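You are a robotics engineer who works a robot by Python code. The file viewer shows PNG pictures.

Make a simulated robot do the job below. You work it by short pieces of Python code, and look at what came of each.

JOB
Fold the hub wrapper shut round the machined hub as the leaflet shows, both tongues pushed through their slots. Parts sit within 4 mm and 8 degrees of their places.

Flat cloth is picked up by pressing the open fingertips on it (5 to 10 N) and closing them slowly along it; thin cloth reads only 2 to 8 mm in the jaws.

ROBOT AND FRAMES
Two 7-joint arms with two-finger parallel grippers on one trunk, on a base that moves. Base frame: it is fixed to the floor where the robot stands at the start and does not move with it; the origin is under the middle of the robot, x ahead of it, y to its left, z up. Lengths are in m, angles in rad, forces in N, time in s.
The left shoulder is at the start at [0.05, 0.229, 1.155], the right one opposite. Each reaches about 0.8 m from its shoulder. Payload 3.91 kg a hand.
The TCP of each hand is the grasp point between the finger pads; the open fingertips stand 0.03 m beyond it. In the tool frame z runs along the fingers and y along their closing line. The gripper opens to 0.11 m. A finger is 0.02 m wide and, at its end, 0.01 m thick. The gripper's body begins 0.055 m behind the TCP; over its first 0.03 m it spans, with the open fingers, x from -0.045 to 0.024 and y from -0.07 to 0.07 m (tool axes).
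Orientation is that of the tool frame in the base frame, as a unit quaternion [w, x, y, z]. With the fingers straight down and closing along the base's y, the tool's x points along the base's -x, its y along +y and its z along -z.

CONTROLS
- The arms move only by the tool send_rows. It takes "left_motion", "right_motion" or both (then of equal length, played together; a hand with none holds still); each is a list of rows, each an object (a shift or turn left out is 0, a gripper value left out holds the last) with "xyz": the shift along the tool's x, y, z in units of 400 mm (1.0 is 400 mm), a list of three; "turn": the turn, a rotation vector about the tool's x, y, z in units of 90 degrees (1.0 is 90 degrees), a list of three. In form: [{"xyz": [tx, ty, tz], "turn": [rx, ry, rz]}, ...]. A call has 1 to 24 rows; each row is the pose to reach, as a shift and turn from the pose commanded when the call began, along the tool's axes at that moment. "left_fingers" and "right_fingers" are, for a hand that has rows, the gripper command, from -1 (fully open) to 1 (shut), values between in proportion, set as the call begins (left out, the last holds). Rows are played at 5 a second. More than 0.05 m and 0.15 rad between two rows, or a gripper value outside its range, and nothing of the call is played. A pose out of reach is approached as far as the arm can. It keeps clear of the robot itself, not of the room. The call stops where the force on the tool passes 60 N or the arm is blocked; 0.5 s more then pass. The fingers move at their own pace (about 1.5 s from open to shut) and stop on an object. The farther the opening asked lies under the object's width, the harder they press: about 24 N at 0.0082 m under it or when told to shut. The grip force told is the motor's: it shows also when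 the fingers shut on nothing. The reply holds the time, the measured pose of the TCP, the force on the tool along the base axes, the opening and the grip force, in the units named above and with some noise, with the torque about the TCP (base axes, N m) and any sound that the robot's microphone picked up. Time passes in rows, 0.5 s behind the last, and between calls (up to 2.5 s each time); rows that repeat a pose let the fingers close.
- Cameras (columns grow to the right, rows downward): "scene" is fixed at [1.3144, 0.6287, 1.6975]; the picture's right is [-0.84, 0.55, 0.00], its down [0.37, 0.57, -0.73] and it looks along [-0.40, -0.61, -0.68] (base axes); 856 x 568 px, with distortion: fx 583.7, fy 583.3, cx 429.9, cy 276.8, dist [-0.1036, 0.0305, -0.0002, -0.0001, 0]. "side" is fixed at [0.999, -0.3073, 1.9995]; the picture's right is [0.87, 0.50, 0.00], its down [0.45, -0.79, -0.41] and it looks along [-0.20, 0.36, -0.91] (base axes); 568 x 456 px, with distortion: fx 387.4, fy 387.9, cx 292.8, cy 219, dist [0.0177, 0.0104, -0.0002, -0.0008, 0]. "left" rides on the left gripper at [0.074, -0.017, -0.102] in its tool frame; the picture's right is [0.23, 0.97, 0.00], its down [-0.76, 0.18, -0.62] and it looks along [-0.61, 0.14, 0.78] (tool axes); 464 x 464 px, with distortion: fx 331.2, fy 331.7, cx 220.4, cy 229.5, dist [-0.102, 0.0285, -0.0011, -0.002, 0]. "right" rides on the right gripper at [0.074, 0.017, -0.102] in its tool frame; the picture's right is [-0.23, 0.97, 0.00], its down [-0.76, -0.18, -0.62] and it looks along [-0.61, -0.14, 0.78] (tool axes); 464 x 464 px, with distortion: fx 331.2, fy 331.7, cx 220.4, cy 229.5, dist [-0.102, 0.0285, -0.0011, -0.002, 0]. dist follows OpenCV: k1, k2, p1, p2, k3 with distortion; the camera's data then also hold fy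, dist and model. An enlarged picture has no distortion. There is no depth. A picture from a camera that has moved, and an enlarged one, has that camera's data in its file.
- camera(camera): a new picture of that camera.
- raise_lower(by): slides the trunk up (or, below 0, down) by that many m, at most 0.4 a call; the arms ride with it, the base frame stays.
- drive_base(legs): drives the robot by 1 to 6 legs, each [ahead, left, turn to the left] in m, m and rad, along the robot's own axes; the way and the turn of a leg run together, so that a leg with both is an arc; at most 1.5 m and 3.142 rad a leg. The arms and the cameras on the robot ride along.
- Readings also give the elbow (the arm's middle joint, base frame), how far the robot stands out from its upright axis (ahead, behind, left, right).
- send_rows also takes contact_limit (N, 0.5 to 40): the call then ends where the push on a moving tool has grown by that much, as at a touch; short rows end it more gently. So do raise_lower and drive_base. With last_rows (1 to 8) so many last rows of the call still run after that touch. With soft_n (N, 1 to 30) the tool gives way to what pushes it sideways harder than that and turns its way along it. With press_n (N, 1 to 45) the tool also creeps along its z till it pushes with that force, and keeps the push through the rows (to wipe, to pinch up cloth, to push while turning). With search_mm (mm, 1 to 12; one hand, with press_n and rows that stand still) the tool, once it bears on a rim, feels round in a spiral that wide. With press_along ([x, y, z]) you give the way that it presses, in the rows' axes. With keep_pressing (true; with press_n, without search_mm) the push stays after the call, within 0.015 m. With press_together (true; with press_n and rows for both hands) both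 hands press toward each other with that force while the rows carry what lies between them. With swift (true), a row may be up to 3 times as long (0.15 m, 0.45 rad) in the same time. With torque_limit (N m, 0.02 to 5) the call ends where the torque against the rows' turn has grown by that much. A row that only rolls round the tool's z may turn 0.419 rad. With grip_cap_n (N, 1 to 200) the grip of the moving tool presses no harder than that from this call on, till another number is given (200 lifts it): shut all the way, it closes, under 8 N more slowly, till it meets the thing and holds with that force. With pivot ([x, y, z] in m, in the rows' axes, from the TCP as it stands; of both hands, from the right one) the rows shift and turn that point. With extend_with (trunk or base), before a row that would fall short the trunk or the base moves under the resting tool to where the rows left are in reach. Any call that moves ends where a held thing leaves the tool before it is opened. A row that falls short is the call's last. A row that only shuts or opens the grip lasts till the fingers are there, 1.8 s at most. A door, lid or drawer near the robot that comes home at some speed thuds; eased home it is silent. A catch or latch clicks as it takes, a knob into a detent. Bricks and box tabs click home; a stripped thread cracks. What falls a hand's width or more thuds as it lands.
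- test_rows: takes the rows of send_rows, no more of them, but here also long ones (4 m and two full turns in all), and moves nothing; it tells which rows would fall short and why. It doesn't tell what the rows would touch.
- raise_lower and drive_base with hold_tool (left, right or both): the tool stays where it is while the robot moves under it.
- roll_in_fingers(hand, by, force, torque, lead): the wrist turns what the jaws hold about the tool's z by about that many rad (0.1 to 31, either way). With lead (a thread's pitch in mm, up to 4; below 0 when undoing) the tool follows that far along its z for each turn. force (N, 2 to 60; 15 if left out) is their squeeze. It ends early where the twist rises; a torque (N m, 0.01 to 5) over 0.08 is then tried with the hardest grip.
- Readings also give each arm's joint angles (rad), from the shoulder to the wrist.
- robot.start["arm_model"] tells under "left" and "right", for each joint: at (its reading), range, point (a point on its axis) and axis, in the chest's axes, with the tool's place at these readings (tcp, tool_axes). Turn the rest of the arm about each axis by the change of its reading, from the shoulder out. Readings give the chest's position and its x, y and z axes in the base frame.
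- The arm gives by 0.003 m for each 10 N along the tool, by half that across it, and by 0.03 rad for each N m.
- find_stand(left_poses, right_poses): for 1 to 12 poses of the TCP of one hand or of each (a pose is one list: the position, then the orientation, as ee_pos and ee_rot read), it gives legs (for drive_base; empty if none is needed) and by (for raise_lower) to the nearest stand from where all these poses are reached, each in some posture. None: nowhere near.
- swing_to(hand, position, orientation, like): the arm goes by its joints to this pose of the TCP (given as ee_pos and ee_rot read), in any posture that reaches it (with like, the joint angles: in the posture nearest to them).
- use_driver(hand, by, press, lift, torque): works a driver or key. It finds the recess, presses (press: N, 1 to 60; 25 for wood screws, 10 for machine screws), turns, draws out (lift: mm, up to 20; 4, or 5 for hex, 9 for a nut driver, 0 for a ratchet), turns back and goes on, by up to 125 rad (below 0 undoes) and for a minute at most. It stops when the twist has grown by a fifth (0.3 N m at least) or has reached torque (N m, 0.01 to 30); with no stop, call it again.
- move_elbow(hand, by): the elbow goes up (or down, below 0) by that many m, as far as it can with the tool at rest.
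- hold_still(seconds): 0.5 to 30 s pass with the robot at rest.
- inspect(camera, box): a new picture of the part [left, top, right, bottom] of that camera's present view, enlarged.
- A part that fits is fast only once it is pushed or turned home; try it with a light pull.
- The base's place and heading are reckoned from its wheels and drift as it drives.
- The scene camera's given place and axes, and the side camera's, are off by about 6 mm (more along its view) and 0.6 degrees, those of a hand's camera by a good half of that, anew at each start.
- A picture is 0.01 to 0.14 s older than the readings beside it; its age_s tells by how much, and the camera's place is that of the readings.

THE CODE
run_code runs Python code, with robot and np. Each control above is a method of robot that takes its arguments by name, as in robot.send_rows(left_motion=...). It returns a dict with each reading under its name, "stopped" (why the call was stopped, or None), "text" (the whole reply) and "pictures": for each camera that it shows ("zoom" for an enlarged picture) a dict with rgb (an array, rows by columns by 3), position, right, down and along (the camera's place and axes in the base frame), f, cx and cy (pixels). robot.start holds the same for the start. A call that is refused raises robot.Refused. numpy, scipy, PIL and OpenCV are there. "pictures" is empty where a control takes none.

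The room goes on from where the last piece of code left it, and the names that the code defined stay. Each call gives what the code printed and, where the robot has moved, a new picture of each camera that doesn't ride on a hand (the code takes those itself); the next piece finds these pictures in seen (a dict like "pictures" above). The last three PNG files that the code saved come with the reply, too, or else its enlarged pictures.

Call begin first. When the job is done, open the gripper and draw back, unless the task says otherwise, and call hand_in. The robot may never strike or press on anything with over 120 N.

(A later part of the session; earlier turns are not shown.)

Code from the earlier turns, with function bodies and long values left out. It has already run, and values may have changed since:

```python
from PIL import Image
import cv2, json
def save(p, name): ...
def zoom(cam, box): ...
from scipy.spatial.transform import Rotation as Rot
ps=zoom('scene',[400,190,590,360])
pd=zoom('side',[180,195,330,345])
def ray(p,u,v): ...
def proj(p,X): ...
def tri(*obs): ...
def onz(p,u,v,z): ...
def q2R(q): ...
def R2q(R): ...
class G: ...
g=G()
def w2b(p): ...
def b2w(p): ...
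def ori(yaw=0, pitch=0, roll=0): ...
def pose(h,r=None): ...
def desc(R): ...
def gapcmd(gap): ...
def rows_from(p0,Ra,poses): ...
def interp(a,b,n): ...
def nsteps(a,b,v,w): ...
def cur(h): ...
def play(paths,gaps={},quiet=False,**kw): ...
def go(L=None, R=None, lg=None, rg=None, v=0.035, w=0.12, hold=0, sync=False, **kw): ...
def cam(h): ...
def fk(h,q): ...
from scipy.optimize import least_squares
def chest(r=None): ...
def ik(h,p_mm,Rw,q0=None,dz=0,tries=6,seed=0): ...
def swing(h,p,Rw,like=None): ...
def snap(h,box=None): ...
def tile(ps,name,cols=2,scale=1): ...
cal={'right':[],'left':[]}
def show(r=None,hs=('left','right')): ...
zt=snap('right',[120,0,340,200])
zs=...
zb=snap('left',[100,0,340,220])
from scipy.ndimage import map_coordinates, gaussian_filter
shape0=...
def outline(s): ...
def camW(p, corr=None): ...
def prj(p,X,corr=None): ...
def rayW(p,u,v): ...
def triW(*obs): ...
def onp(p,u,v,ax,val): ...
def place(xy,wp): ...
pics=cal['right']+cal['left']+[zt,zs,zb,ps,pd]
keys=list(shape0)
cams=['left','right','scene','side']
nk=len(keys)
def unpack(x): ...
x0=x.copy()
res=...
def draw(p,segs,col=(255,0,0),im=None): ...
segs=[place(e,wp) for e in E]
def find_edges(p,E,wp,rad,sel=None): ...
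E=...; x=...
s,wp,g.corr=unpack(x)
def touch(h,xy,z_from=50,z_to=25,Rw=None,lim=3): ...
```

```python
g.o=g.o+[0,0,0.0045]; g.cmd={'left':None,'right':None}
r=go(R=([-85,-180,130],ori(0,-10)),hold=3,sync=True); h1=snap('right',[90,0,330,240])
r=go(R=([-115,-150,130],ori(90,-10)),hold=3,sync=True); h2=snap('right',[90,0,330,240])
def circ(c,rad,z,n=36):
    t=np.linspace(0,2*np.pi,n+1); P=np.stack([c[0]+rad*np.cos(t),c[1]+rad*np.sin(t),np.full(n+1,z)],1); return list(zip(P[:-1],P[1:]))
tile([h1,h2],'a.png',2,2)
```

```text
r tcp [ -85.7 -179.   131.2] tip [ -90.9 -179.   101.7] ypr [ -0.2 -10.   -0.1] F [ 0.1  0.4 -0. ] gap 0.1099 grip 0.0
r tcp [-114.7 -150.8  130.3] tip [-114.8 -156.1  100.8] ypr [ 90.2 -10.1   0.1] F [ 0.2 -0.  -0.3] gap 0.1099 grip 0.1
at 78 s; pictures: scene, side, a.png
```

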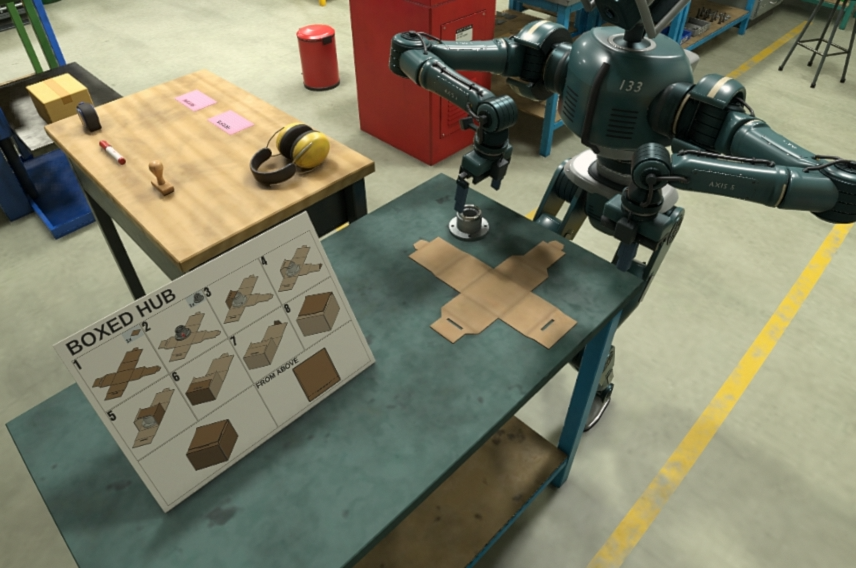

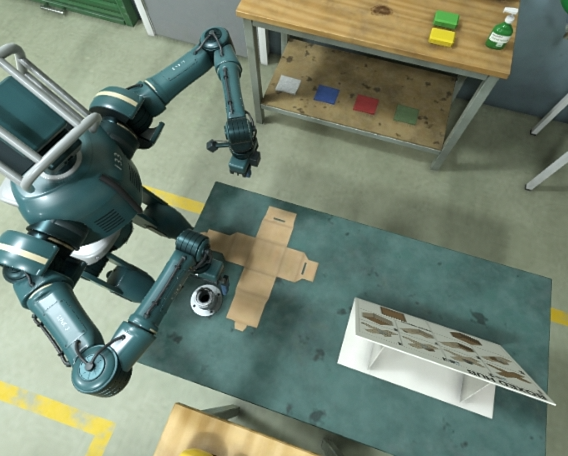

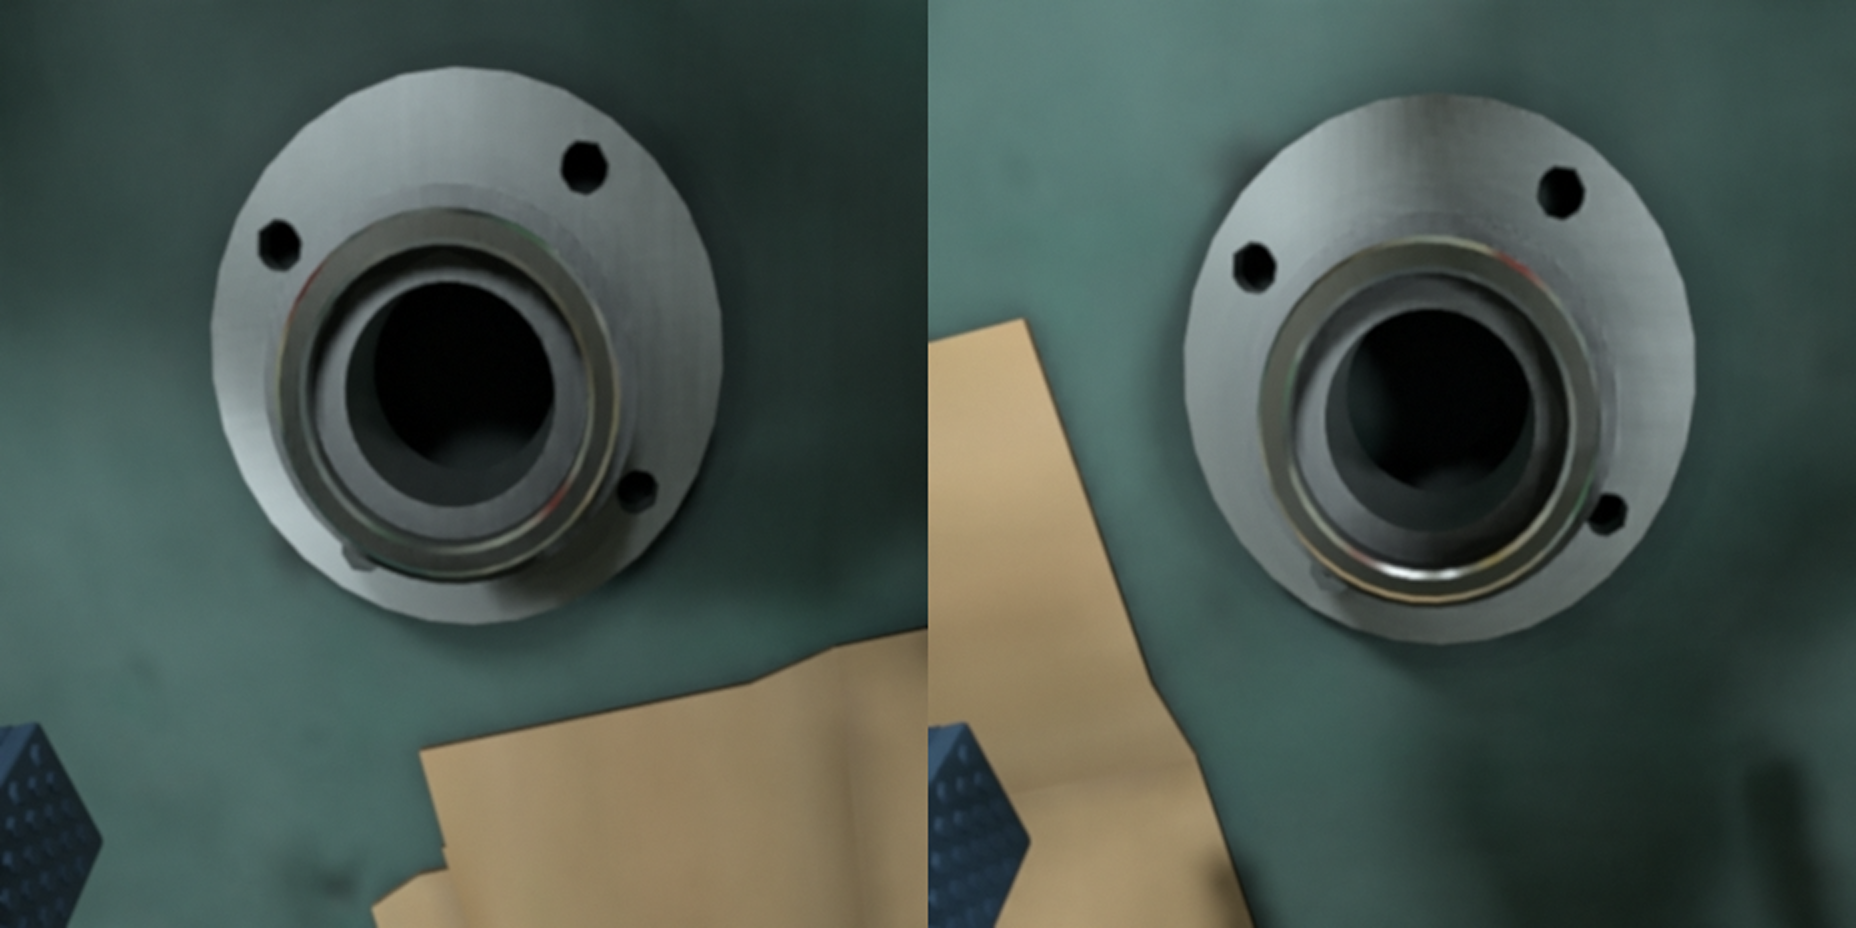

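```python
H1=[(279,245),(584,167),(636,490)]; H2=[(1254-928,267),(1561-928,192),(1607-928,513)]
for z in (6,8,10):
    a=np.array([onp(h1,u/2,v/2,2,z) for u,v in H1]); b=np.array([onp(h2,u/2,v/2,2,z) for u,v in H2])
    for P in(a,b):
        c=(P[0]+P[2])/2; print(z,c,np.round(np.degrees(np.arctan2(*(P-c)[:,1::-1].T)),1),np.round(np.linalg.norm(P-c,axis=1),1))
print(triW((h1,446/2,394/2),(h2,(1430-928)/2,420/2)))
print(onp(h1,211/2,340/2,2,8),onp(h1,722/2,350/2,2,8), onp(h1,279/2,394/2,2,52),onp(h1,617/2,394/2,2,52))
```

```text
6 [-118.2  -181.95    6.  ] [-135.6  134.    44.4] [38.5 38.6 38.5]
6 [-119.55 -180.4     6.  ] [ -45.6 -135.8  134.4] [38.6 38.6 38.6]
8 [-118.4 -181.8    8. ] [-135.6  133.9   44.4] [38.2 38.2 38.2]
8 [-119.65 -180.65    8.  ] [ -45.5 -135.8  134.5] [38.3 38.3 38.3]
10 [-118.55 -181.6    10.  ] [-135.6  134.    44.4] [37.9 37.9 37.9]
10 [-119.8 -180.8   10. ] [ -45.5 -135.7  134.5] [38. 38. 38.]
(array([-119.7, -181.5,   50.7]), [0.4, 0.4])
[-134.  -225.3    8. ] [-111.6 -135.8    8. ] [-125.  -205.9   52. ] [-113.6 -156.5   52. ]
at 78 s; pictures: none, as the robot has not moved
```

```python
hub=np.array([-119.2,-181.2])
def settle(h,p,Rw,n=2,**kw):
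    k='L' if h=='left' else 'R'
    for i in range(n): r=go(**{k:(p,Rw)},sync=True,hold=2,quiet=(i<n-1),**kw)
    return r
go(R=([*hub,120],ori(0,0)),rg=0.085,sync=True,quiet=True)
settle('right',[*hub,100],ori(0,0))
r=go(R=([*hub,46],ori(0,0)),v=0.01,contact_limit=6,hold=2)
r=go(R=(None,None),rg=0.0,hold=8,grip_cap_n=40)
a=snap('right')
r=go(R=([*hub,80],None),v=0.008,hold=3)
b=snap('right'); tile([a,b],'a.png')
```

```text
r tcp [-118.9 -182.2  100.4] tip [-118.9 -182.3   70.4] ypr [ 0.   0.1 -0.2] F [-0.2 -0.1  0.2] gap 0.085 grip 0.0
r tcp [-120.7 -179.    80.8] tip [-120.6 -179.1   50.8] ypr [ 0.   0.1 -0.1] F [-0.4  0.1  1.3] gap 0.085 grip 0.0
  >> stopped in row 3 (right hand): the force on the tool changed by as much as was asked; the commanded pose now lies on the row's line, as far along as the tool got
r tcp [-120.8 -180.3   81.1] tip [-120.7 -180.5   51.1] ypr [ 0.1  0.1 -0.2] F [ 0.1  0.1 -0. ] gap 0.0 grip 18.6
r tcp [-118.1 -182.2   81.9] tip [-118.1 -182.4   51.9] ypr [ 0.  -0.  -0.2] F [ 0.2 -0.3  0. ] gap 0.0 grip 19.0
at 89 s; pictures: scene, side, a.png
```

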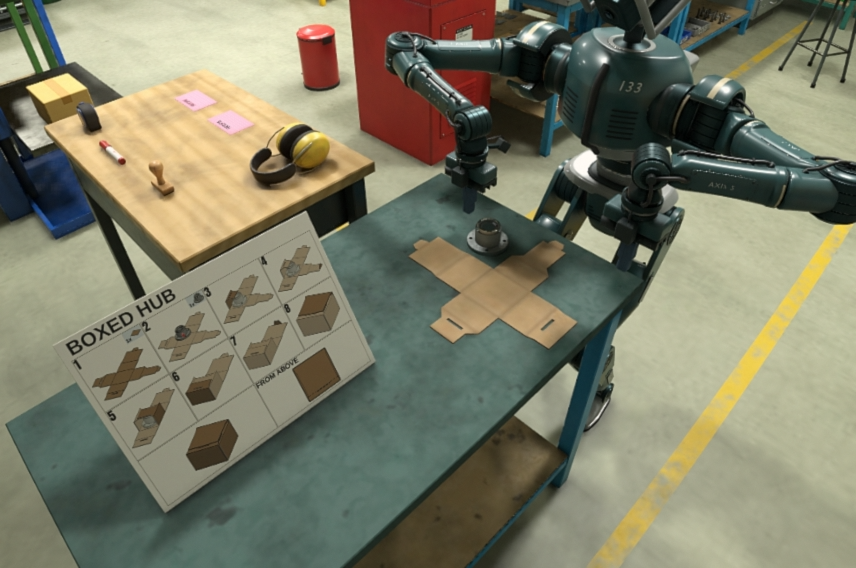

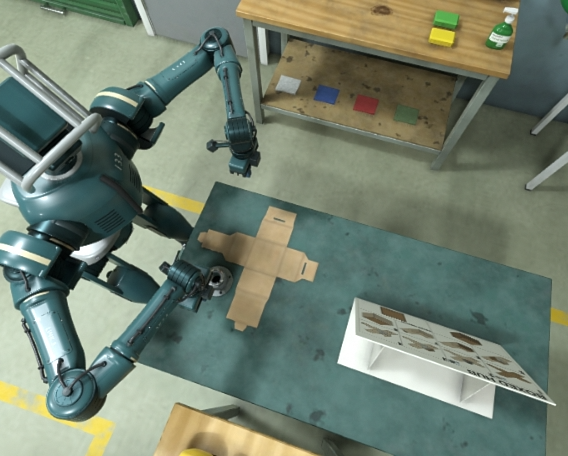

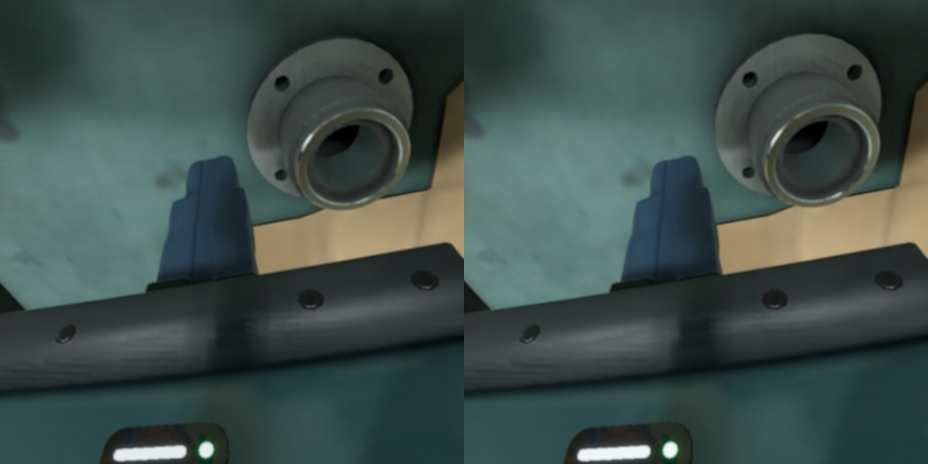

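```python
for p in (b,):
    P=np.array([onp(p,u-464,v,2,8) for u,v in [(750,79),(854,72),(747,172)]]); print(P,(P[1]+P[2])/2)
go(R=([*hub,135],None),v=0.02,quiet=True)
r=go(R=([-85,-115,135],ori(0,-10)),rg=0.11,hold=8,sync=True); h1=snap('right',[90,0,330,240])
sc=snap('scene',[400,190,590,360])
E=outline(g.s); flat=[place(e,[0,0,2.5,0]) for e in E]
tile([h1],'a.png',1,2); Image.fromarray(draw(sc,flat)).save('b.png')
```

```text
[[-140.  -141.1    8. ]
 [-132.6  -87.2    8. ]
 [ -86.5 -149.2    8. ]] [-109.55 -118.2     8.  ]
r tcp [ -81.1 -116.2  136. ] tip [ -86.4 -116.1  106.5] ypr [ -0.2 -10.4   0.2] F [-0.2 -0.1 -0.1] gap 0.1099 grip 0.1
at 92 s; pictures: scene, side, a.png, b.png
```

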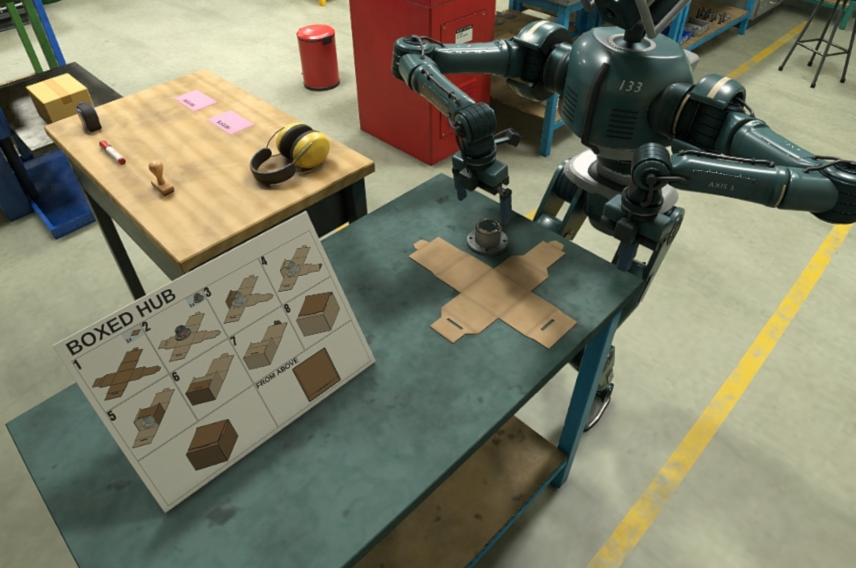

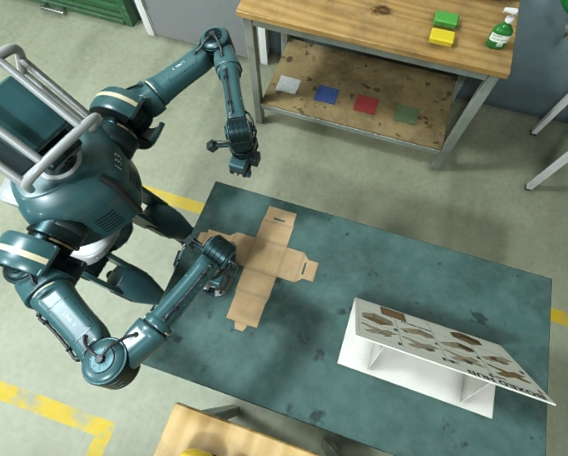

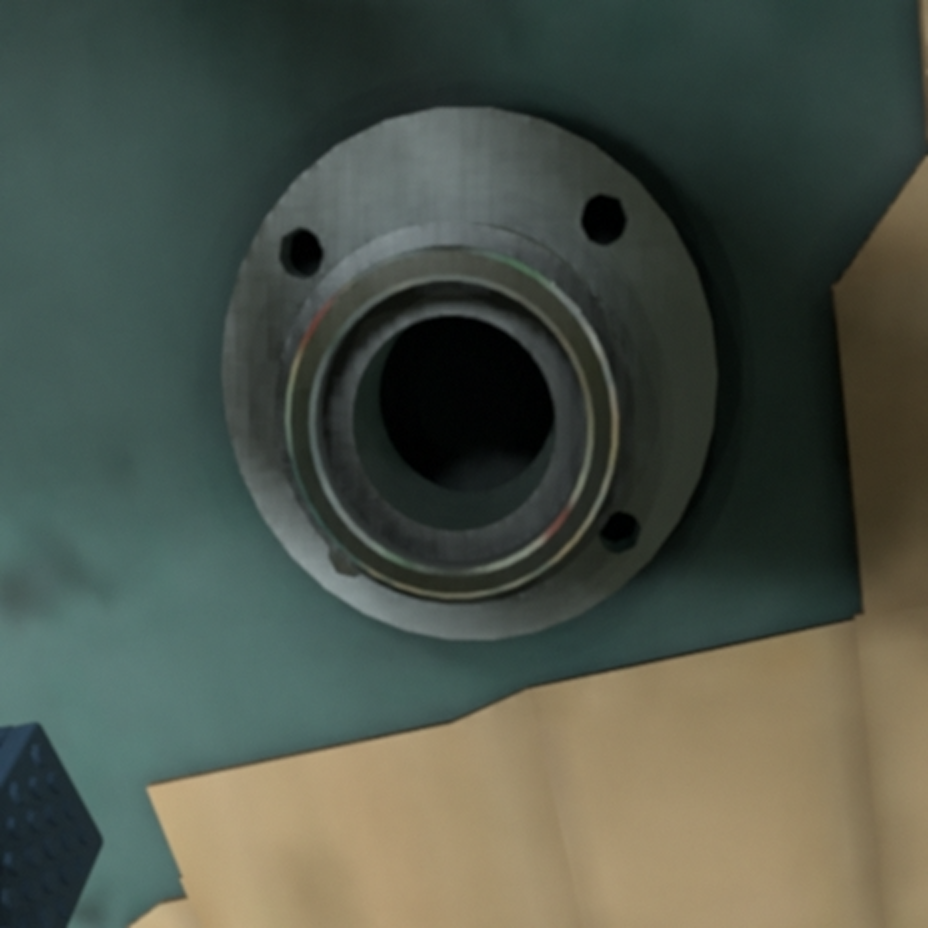

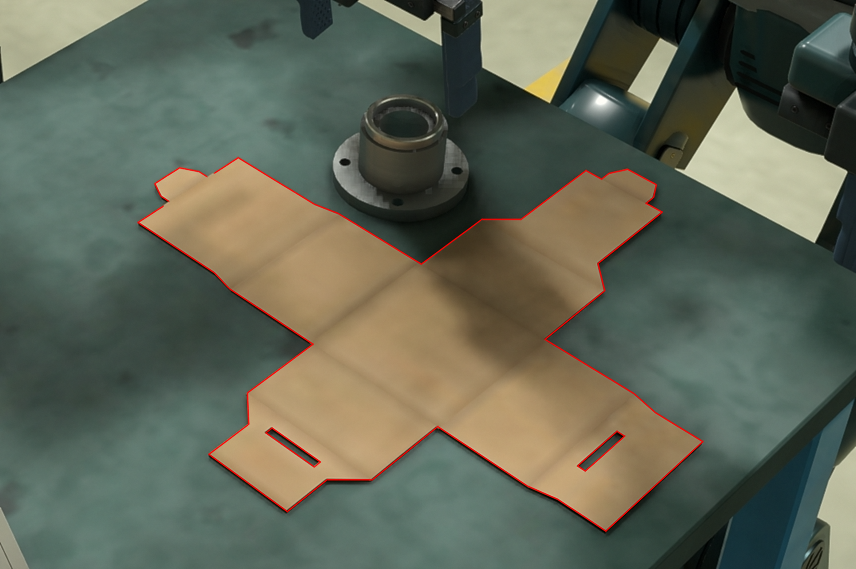

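```python
P=np.array([onp(h1,u/2,v/2,2,8) for u,v in [(301,251),(604,219),(619,530)]]); c=(P[0]+P[2])/2; ang=np.degrees(np.arctan2(*(P-c)[:,1::-1].T)); print(c,ang)
hub=c[:2]; hy=float(np.mean(ang-[-135,135,45])); print(hy)
settle('right',[*hub,105],ori(hy,0),n=3)
a=snap('right',[90,30,330,270]); im=draw(a,circ(hub,46,8)+circ(hub,25,55)); tile([im],'a.png',1,2)
```

```text
[-109.7  -118.35    8.  ] [-142.5911  126.8549   37.4089]
-7.775800149499356
r tcp [-109.5 -119.9  104.5] tip [-109.4 -119.7   74.5] ypr [-7.7  0.1  0.2] F [-0.2  0.  -0.3] gap 0.1099 grip 0.0
at 95 s; pictures: scene, side, a.png
```

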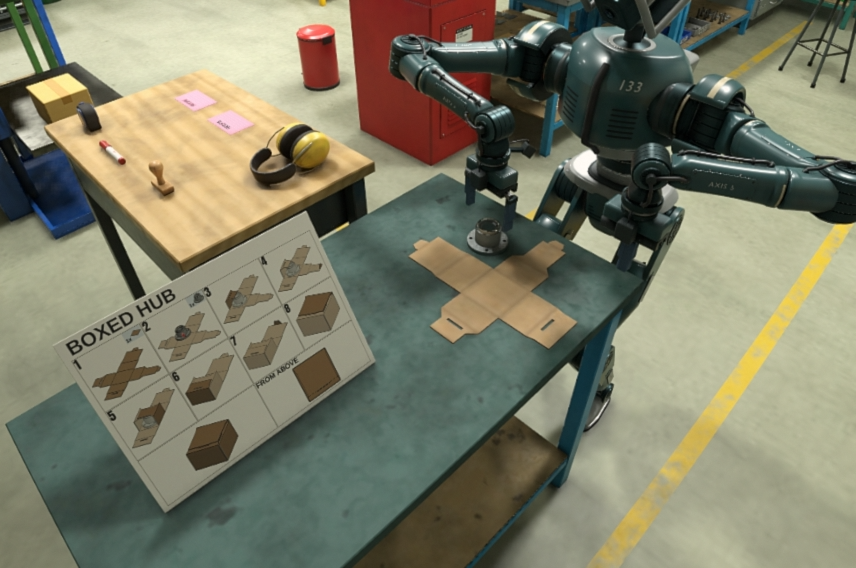

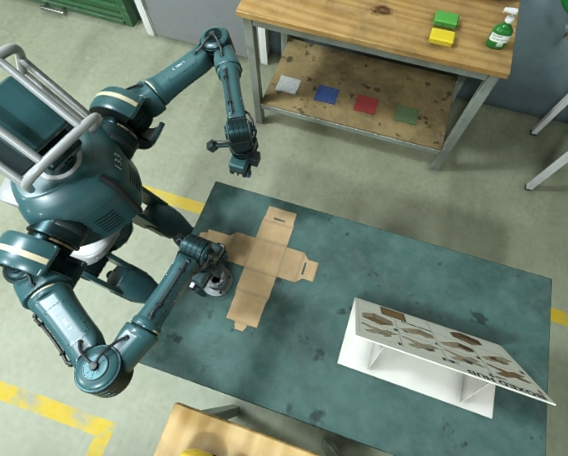

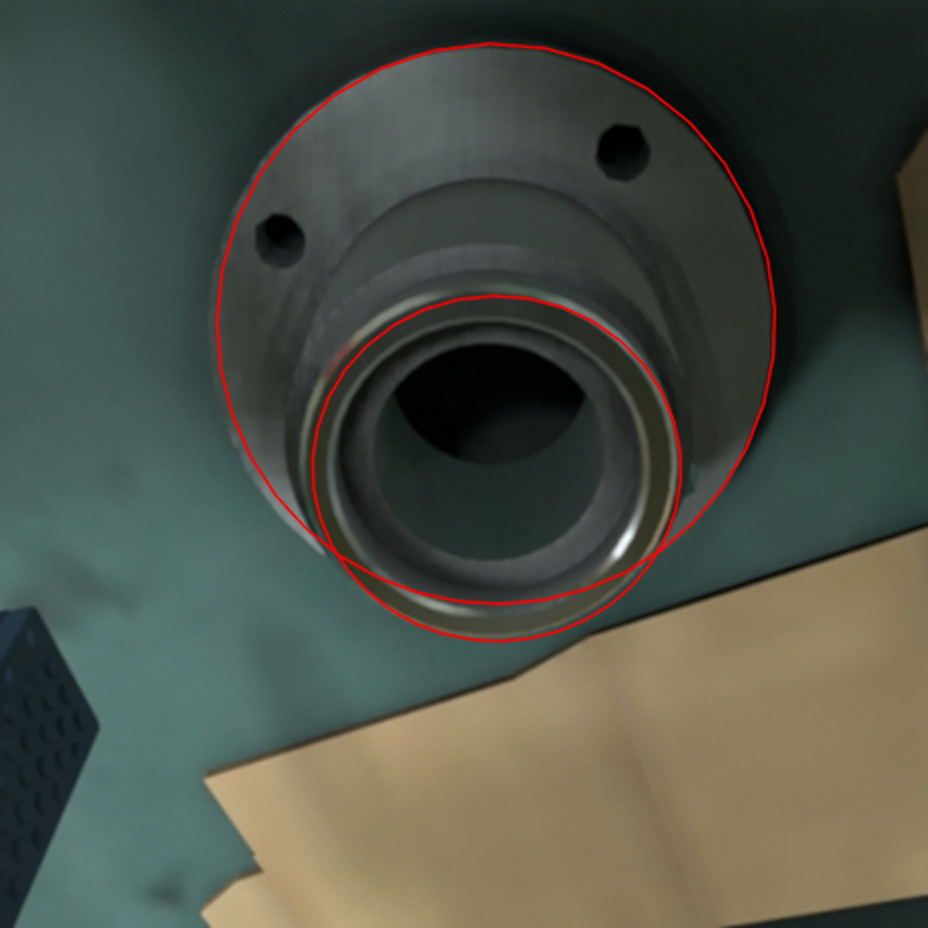

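```python
r=go(R=([*hub,46],ori(hy,0)),v=0.008,contact_limit=6,hold=3,rg=0.09)
if not r['stopped']:
    r=go(R=(None,None),rg=0.0,hold=8,grip_cap_n=40)
    pg=pose('right')
    if r['right_finger_gap']>0.04:
        r=go(R=([*hub,70],None),v=0.006,hold=4)
a=snap('right'); tile([a],'a.png',1,2)
```

```text
r tcp [-110.2 -118.1   46.1] tip [-110.1 -117.9   16.1] ypr [-7.7  0.1  0.2] F [0.1 0.5 0.2] gap 0.0899 grip 0.0
r tcp [-110.1 -117.8   46.1] tip [-110.1 -117.7   16.1] ypr [-7.8  0.   0.1] F [-0.1  0.1  0.1] gap 0.0581 grip 23.1
r tcp [-109.3 -118.8   70.6] tip [-109.3 -118.6   40.6] ypr [-7.8  0.   0.2] F [-0.3  0.  -7.8] gap 0.0581 grip 23.7
at 102 s; pictures: scene, side, a.png
```

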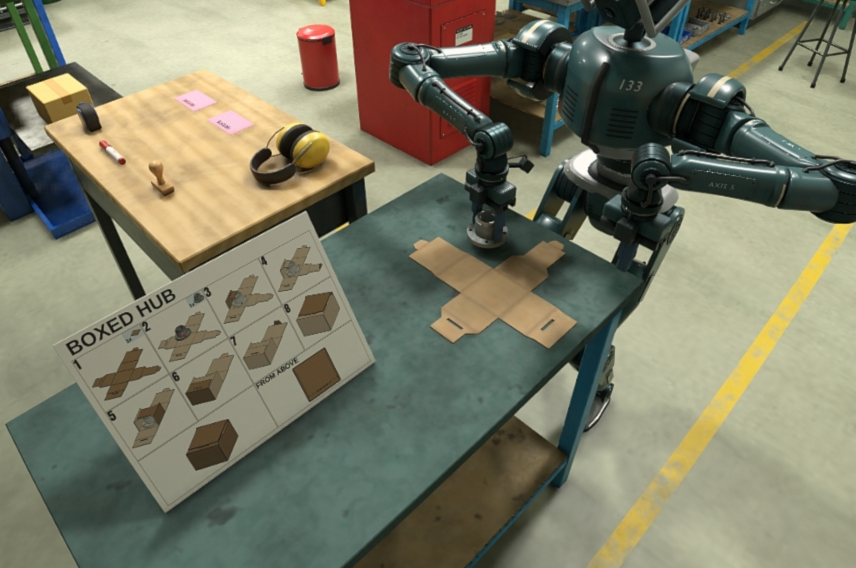

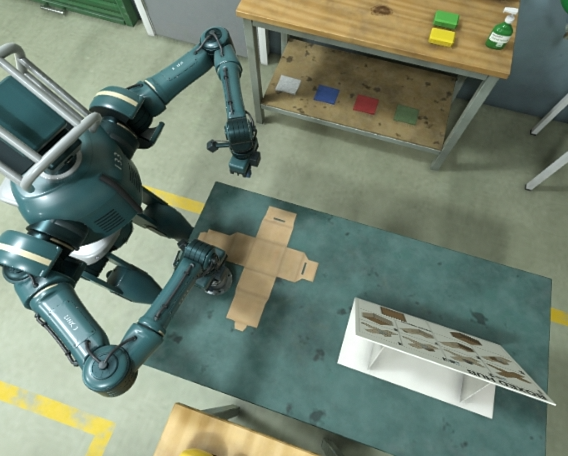

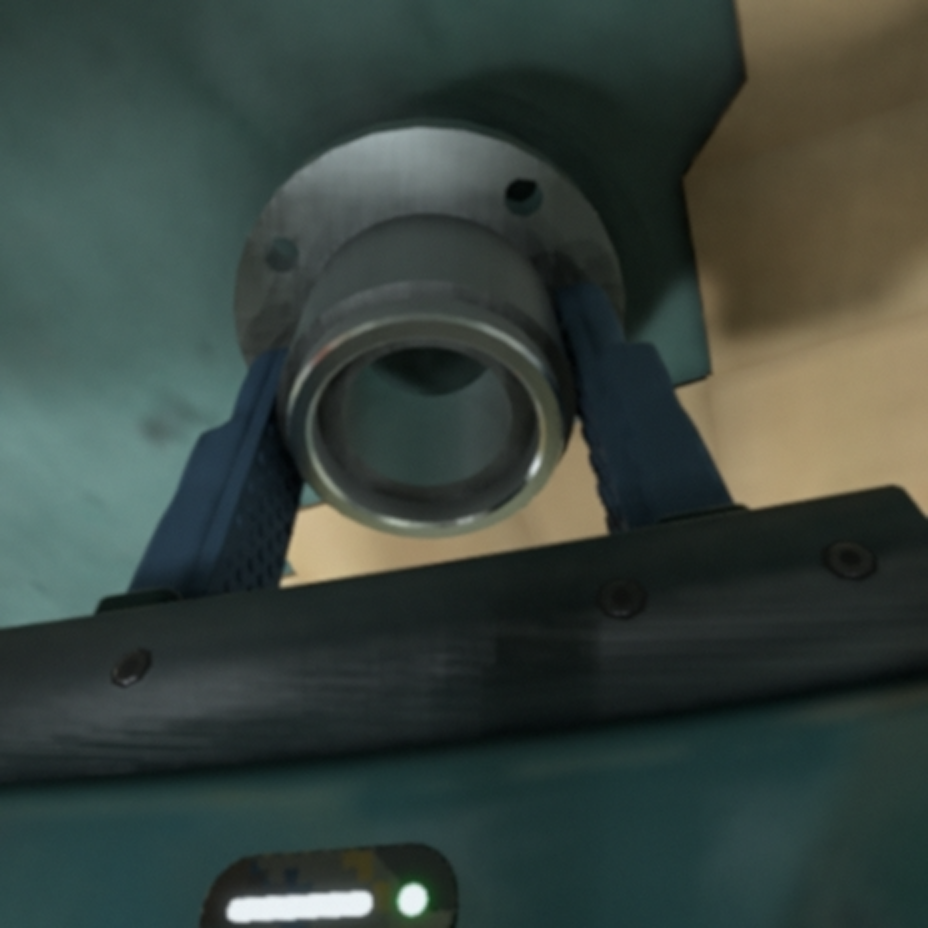

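```python
r=go(R=[([0,0,72],ori(0,0)),([0,0,53],ori(0,0))],v=0.012,hold=4)
def fitwrap(ps_,sel=None,wp0=(0,0,2.5,0),rads=(10,5,3),free_z=False):
    wp=np.array(wp0,float); E=outline(g.s)
    for rad in rads:
        obs=[find_edges(p,E,wp,rad,sel) for p in ps_]
        def f(w):
            out=[]
            for p,o in zip(ps_,obs):
                if len(o)==0: continue
                e=E[o[:,0].astype(int)]; m=e[:,0]+(e[:,1]-e[:,0])*o[:,1:2]
                out.append(((prj(p,place(m,w))-o[:,2:4])*o[:,4:6]).sum(1))
            out.append([(w[2]-wp0[2])*(0.1 if free_z else 100)]); out.append((w-np.array(wp0))*0.01)
            return np.concatenate(out)
        so=least_squares(f,wp,loss='soft_l1',f_scale=.7); wp=so.x
    print('wrap',np.round(wp,2),[len(o) for o in obs],round(float(np.median(np.abs(so.fun))),2))
    return wp
a=snap('right',[50,0,390,300]); sc=snap('scene',[400,190,590,360]); sd=snap('side',[180,195,330,345])
wp=fitwrap([a]); fitwrap([sc]); fitwrap([sd])
p=pose('right')[0]*1000; zb=p[2]-46.1
im=draw(a,[place(e,wp) for e in E]); im=draw(a,circ(p,46,zb+8)+circ(p,25,zb+55),(0,255,0),im); tile([im],'a.png',1,2)
Image.fromarray(draw(sc,circ(p,46,zb+8)+circ(p,46,zb),(0,255,0),draw(sc,flat))).save('b.png')
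```

```text
r tcp [-0.4 -1.  52.9] tip [-0.3 -1.  22.9] ypr [ 0.   0.1 -0. ] F [ 0.  -0.  -7.8] gap 0.0581 grip 23.3
wrap [ 2.18 -1.07  2.5   1.09] [25] 0.28
wrap [ 0.08 -0.33  2.5  -0.81] [193] 0.24
wrap [ 0.16 -0.22  2.5  -0.74] [184] 0.01
at 107 s; pictures: scene, side, a.png, b.png
```

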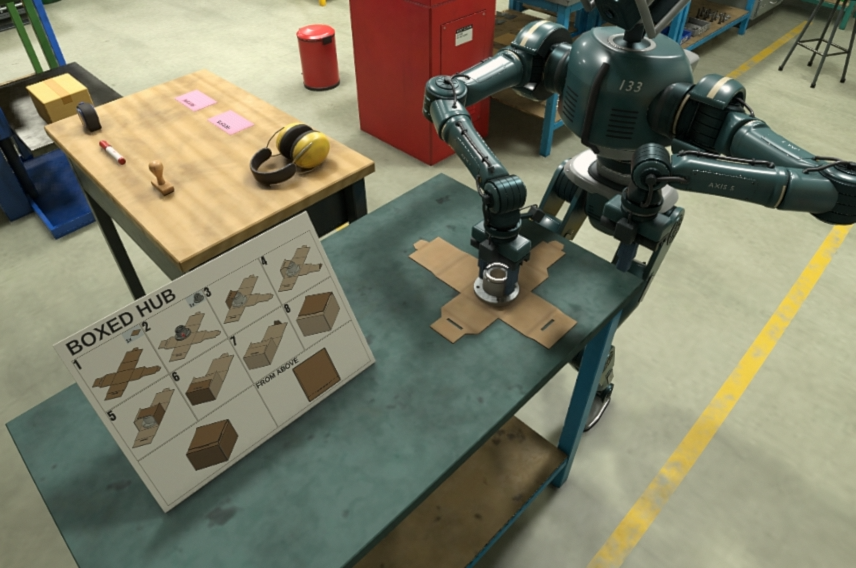

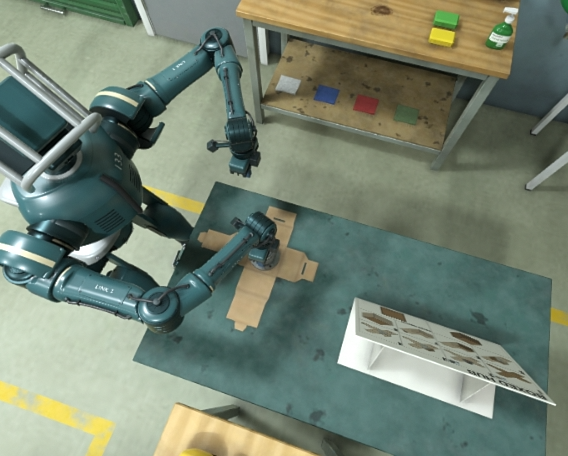

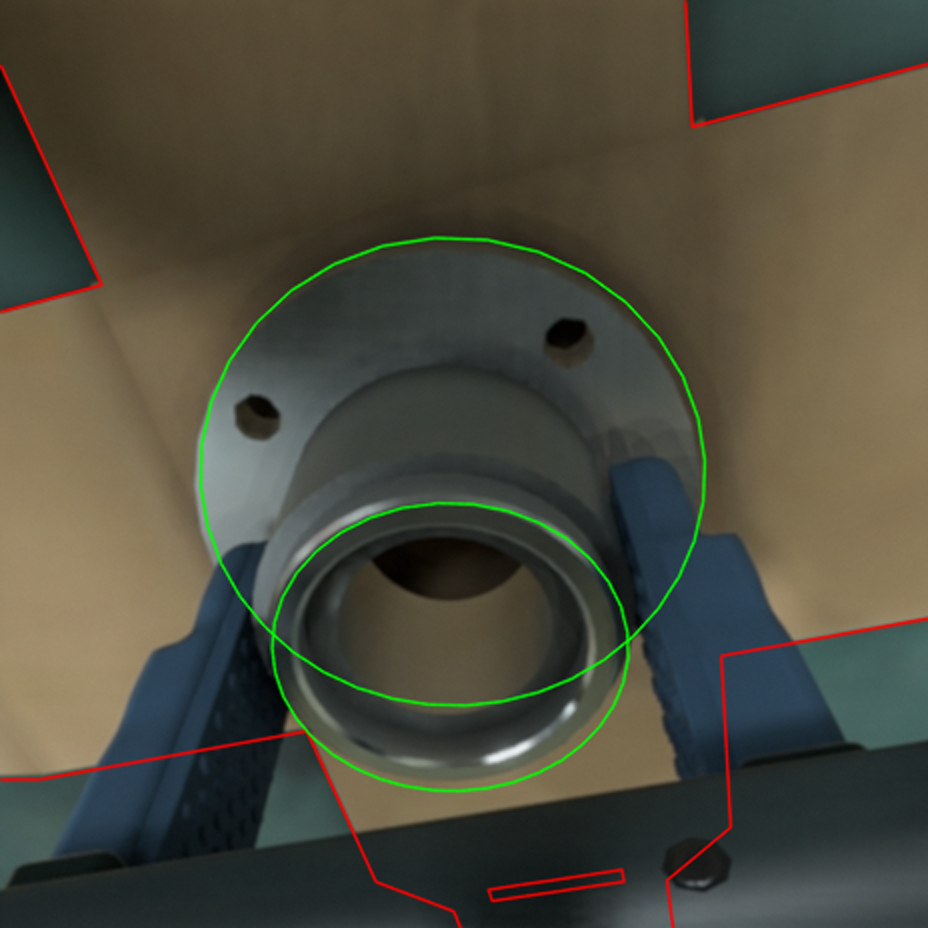

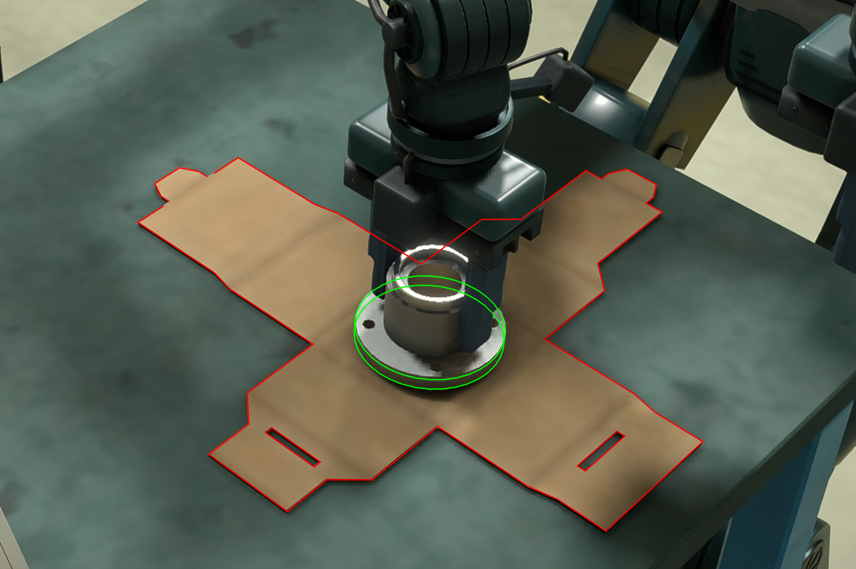

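```python
r=go(R=([1.5,0.8,51.5],ori(0,0)),hold=3)
r=go(R=([1.5,0.8,46],ori(0,0)),v=0.0008,contact_limit=7,hold=2)
r=go(R=(None,None),rg=0.085,hold=6)
r=go(R=([1,0,125],ori(0,0)),v=0.012,quiet=True)
r=go(R=([25,0,150],ori(0,-10)),rg=0.11,hold=4)
h1=snap('right',[60,0,360,270]); wp=fitwrap([h1]); 
im=draw(h1,[place(e,wp) for e in E]); im=draw(h1,circ(wp,46,10.5)+circ(wp,25,56),(0,255,0),im); tile([im],'a.png',1,2)
```

```text
r tcp [ 1.9 -0.4 52.2] tip [ 1.9 -0.4 22.2] ypr [ 0.1  0.1 -0. ] F [ 0.   0.6 -8. ] gap 0.0581 grip 23.8
r tcp [ 1.7  0.6 50.2] tip [ 1.8  0.6 20.2] ypr [ 0.   0.1 -0. ] F [ 0.1 -0.5 -6.8] gap 0.0581 grip 24.3
  >> stopped in row 6 (right hand): the force on the tool changed by as much as was asked; the commanded pose now lies on the row's line, as far along as the tool got
r tcp [ 0.7  2.  50.6] tip [ 0.7  2.  20.6] ypr [ 0.   0.1 -0. ] F [ 0.1 -0.1 -0.5] gap 0.0851 grip 0.0
r tcp [ 23.7  -0.1 151. ] tip [ 18.5  -0.1 121.5] ypr [  0.1 -10.    0. ] F [ 0.3 -0.2  0.3] gap 0.1098 grip 0.0
wrap [ 0.62  0.64  2.5  -0.19] [90] 0.23
at 114 s; pictures: scene, side, a.png
```

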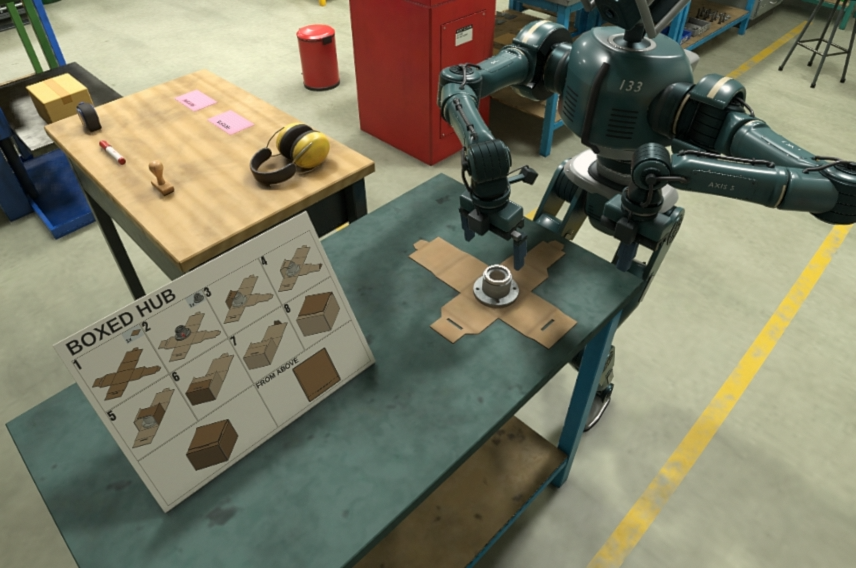

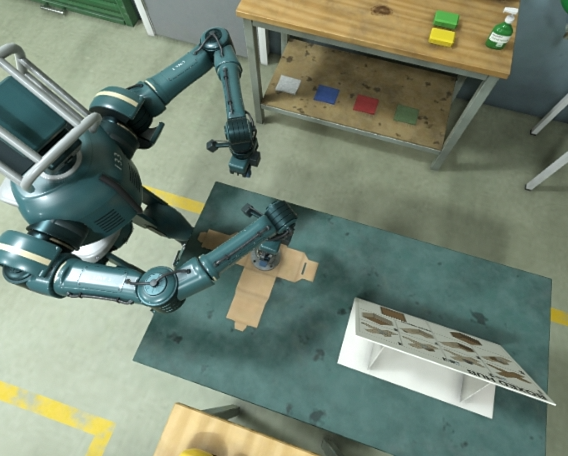

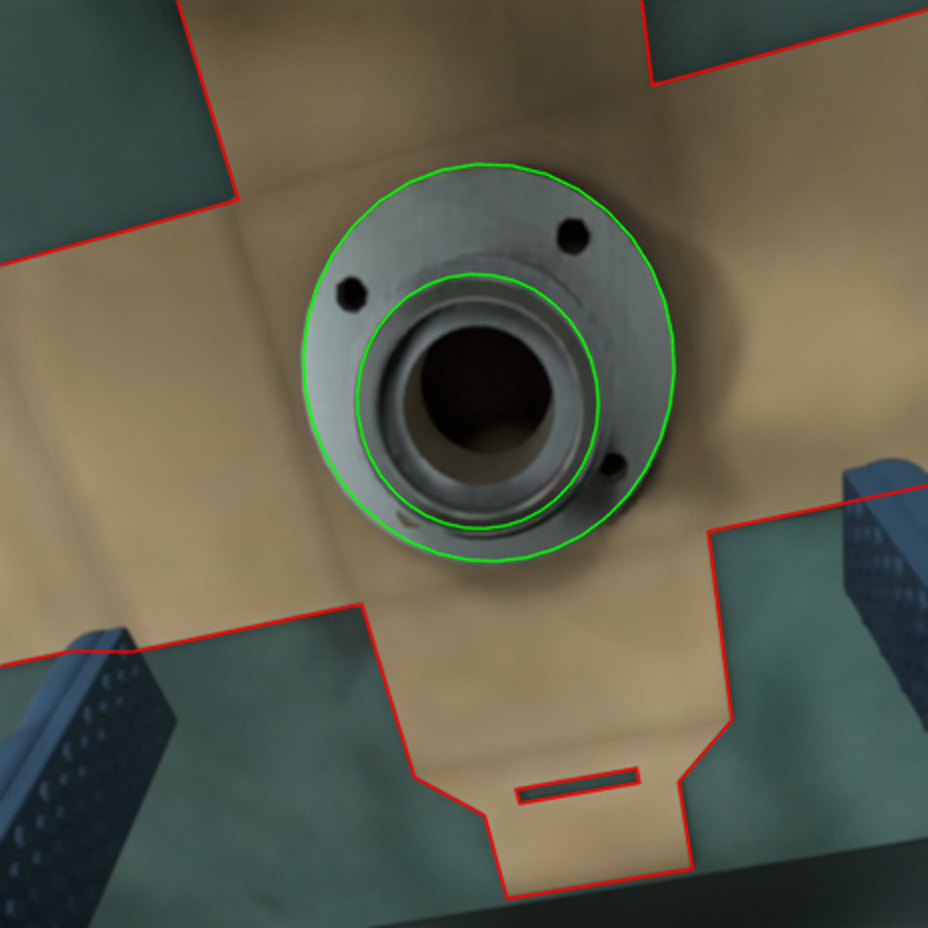

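```python
print(P,np.array([onp(h1,u/2,v/2,2,10.5) for u,v in [(351,294),(573,235),(612,463)]]))
sdf=snap('side'); scf=snap('scene')
for nm,uv,z in [('bench leg',(260,122),-860),('bench leg2',(435,168),-860),('bench top',(237,13),0),('bench top2',(510,79),0),('tab',(216,182),0),('tab2',(551,280),0),('tab3',(134,360),0),('cab',(150,35),-860)]:
    print(nm,onp(sdf,*uv,2,z))
print('robot',b2w([*g.last['robot x, y, heading'][:2],0]), g.last['robot x, y, heading'][2]-g.R.as_euler('ZYX')[0], g.last['stands out'])
go(L=([-130,130,200],ori(0,0)),R=([-130,-200,200],ori(0,0)),lg=0.11)
print(g.last['stands out'])
```

```text
[[-140.1 -141.6    8. ]
 [-132.6  -87.8    8. ]
 [ -79.3  -95.1    8. ]] [[-25.4 -26.9  10.5]
 [-25.7  27.4  10.5]
 [ 27.3  27.6  10.5]]
bench leg [-481.  1087.5 -860. ]
bench leg2 [ 633.4 1090.9 -860. ]
bench top [-471.2  973.2    0. ]
bench top2 [649.8 956.3   0. ]
tab [-247.3  197.3    0. ]
tab2 [839.1 195.1   0. ]
tab3 [-246.  -393.6    0. ]
cab [-1476.9  1556.   -860. ]
robot [-0.4861 -0.0428 -0.8605] -0.0012615164754900543 [0.598, 0.295, 0.556, 0.295]
l tcp [-128.5  128.   198.8] tip [-128.5  128.   168.8] ypr [ 0.  -0.  -0.1] F [ 0.3  1.  -0.5] gap 0.1102 grip 0.0
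r tcp [-129.6 -201.2  201.6] tip [-129.5 -201.2  171.6] ypr [ 0.   0.1 -0. ] F [ 0.4 -0.1 -1.1] gap 0.1098 grip 0.0
[0.405, 0.295, 0.511, 0.503]
at 116 s; pictures: scene, side
```

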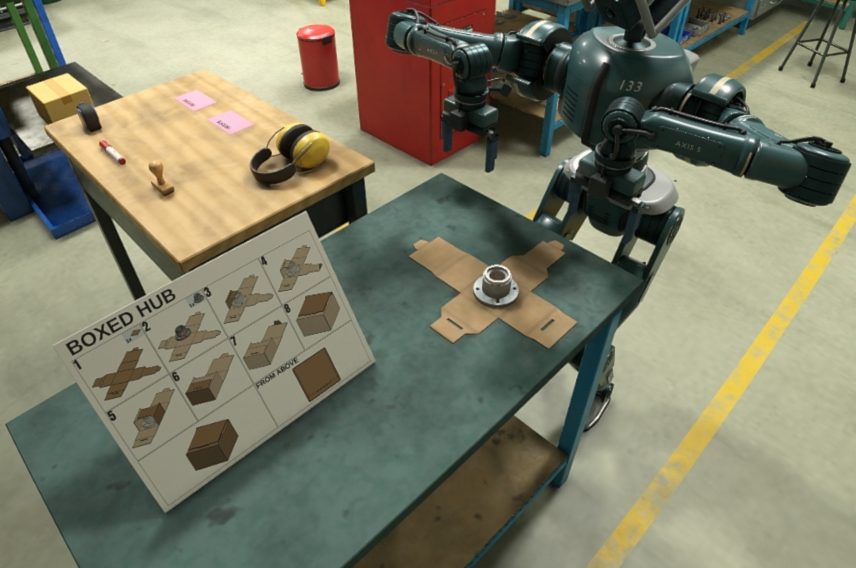

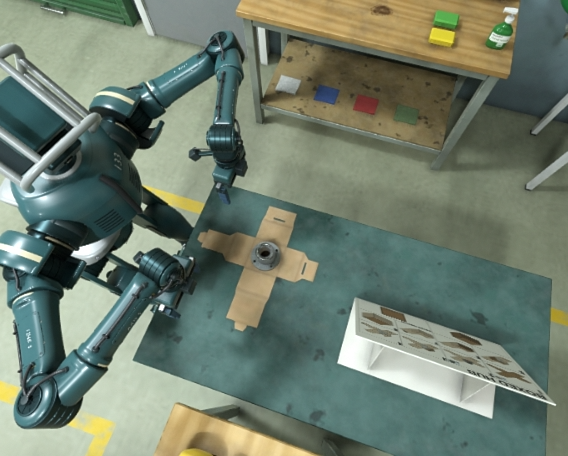

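```python
print('leaflet',onp(scf,376,362,2,0),onp(scf,306,211,0,290))
def drv(legs,**kw):
    r=robot.drive_base(legs=legs,**kw); g.last=r; g.cmd={'left':None,'right':None}
    print('robot',np.round(b2w([*r['robot x, y, heading'][:2],0])*1000), np.degrees(r['robot x, y, heading'][2]-g.R.as_euler('ZYX')[0]), r['stopped']); return r
r=drv([[-0.1,0,0],[0,0.45,0],[0,0,-np.pi/2],[-0.12,0,0]])
```

```text
leaflet [291.5 -40.1   0. ] [ 290.  -191.2  261.8]
robot [-581.  514. -861.] -93.23521705810366 None
at 127 s; pictures: scene, side
```

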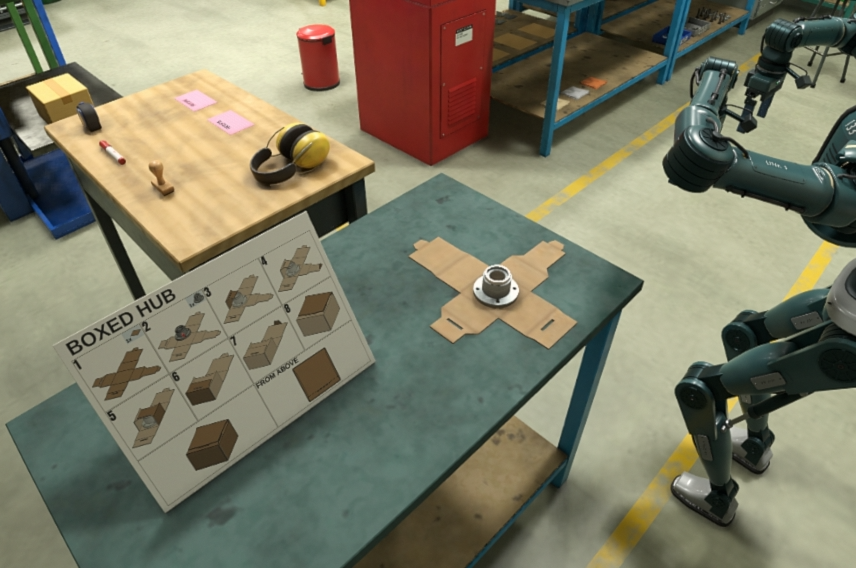

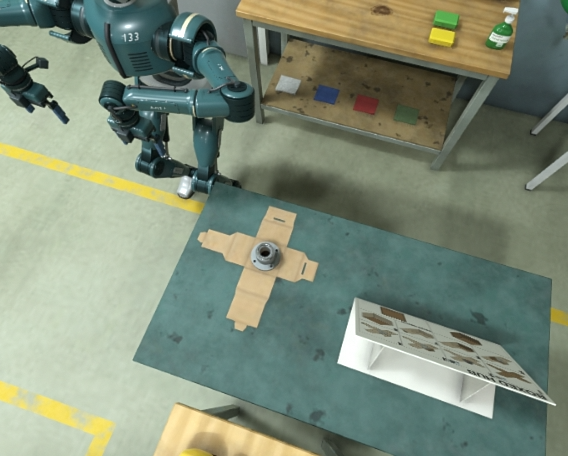

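```python
r=drv([[0,0,float(np.radians(3.2))],[0,0.55,0]])
rp=b2w([*r['robot x, y, heading'][:2],0]); hd=r['robot x, y, heading'][2]-g.R.as_euler('ZYX')[0]
r=drv([[0,0,float(-np.pi/2-hd)],[float(rp[1]-0.45),float(-0.03-rp[0]),0]])
show()
```

```text
robot [ -36.  512. -861.] -90.42772386196262 None
robot [ -30.  465. -861.] -89.91206184634487 stopped in leg 2: the robot was blocked (base on something outside, ahead, 0.15 m up); the commanded pose is now the measured one
l tcp [139.1 105.  198.6] tip [139.  105.1 168.6] ypr [-90.1  -0.1  -0.2] F [ 0.2 -0.4  0.9] gap 0.1102 grip 0.0
r tcp [-190.   107.8  200.2] tip [-190.   107.9  170.2] ypr [-89.8  -0.1  -0.1] F [0.  0.6 0.8] gap 0.1098 grip 0.0
  >> stopped in leg 2: the robot was blocked (base on something outside, ahead, 0.15 m up); the commanded pose is now the measured one
at 136 s; pictures: scene, side
```

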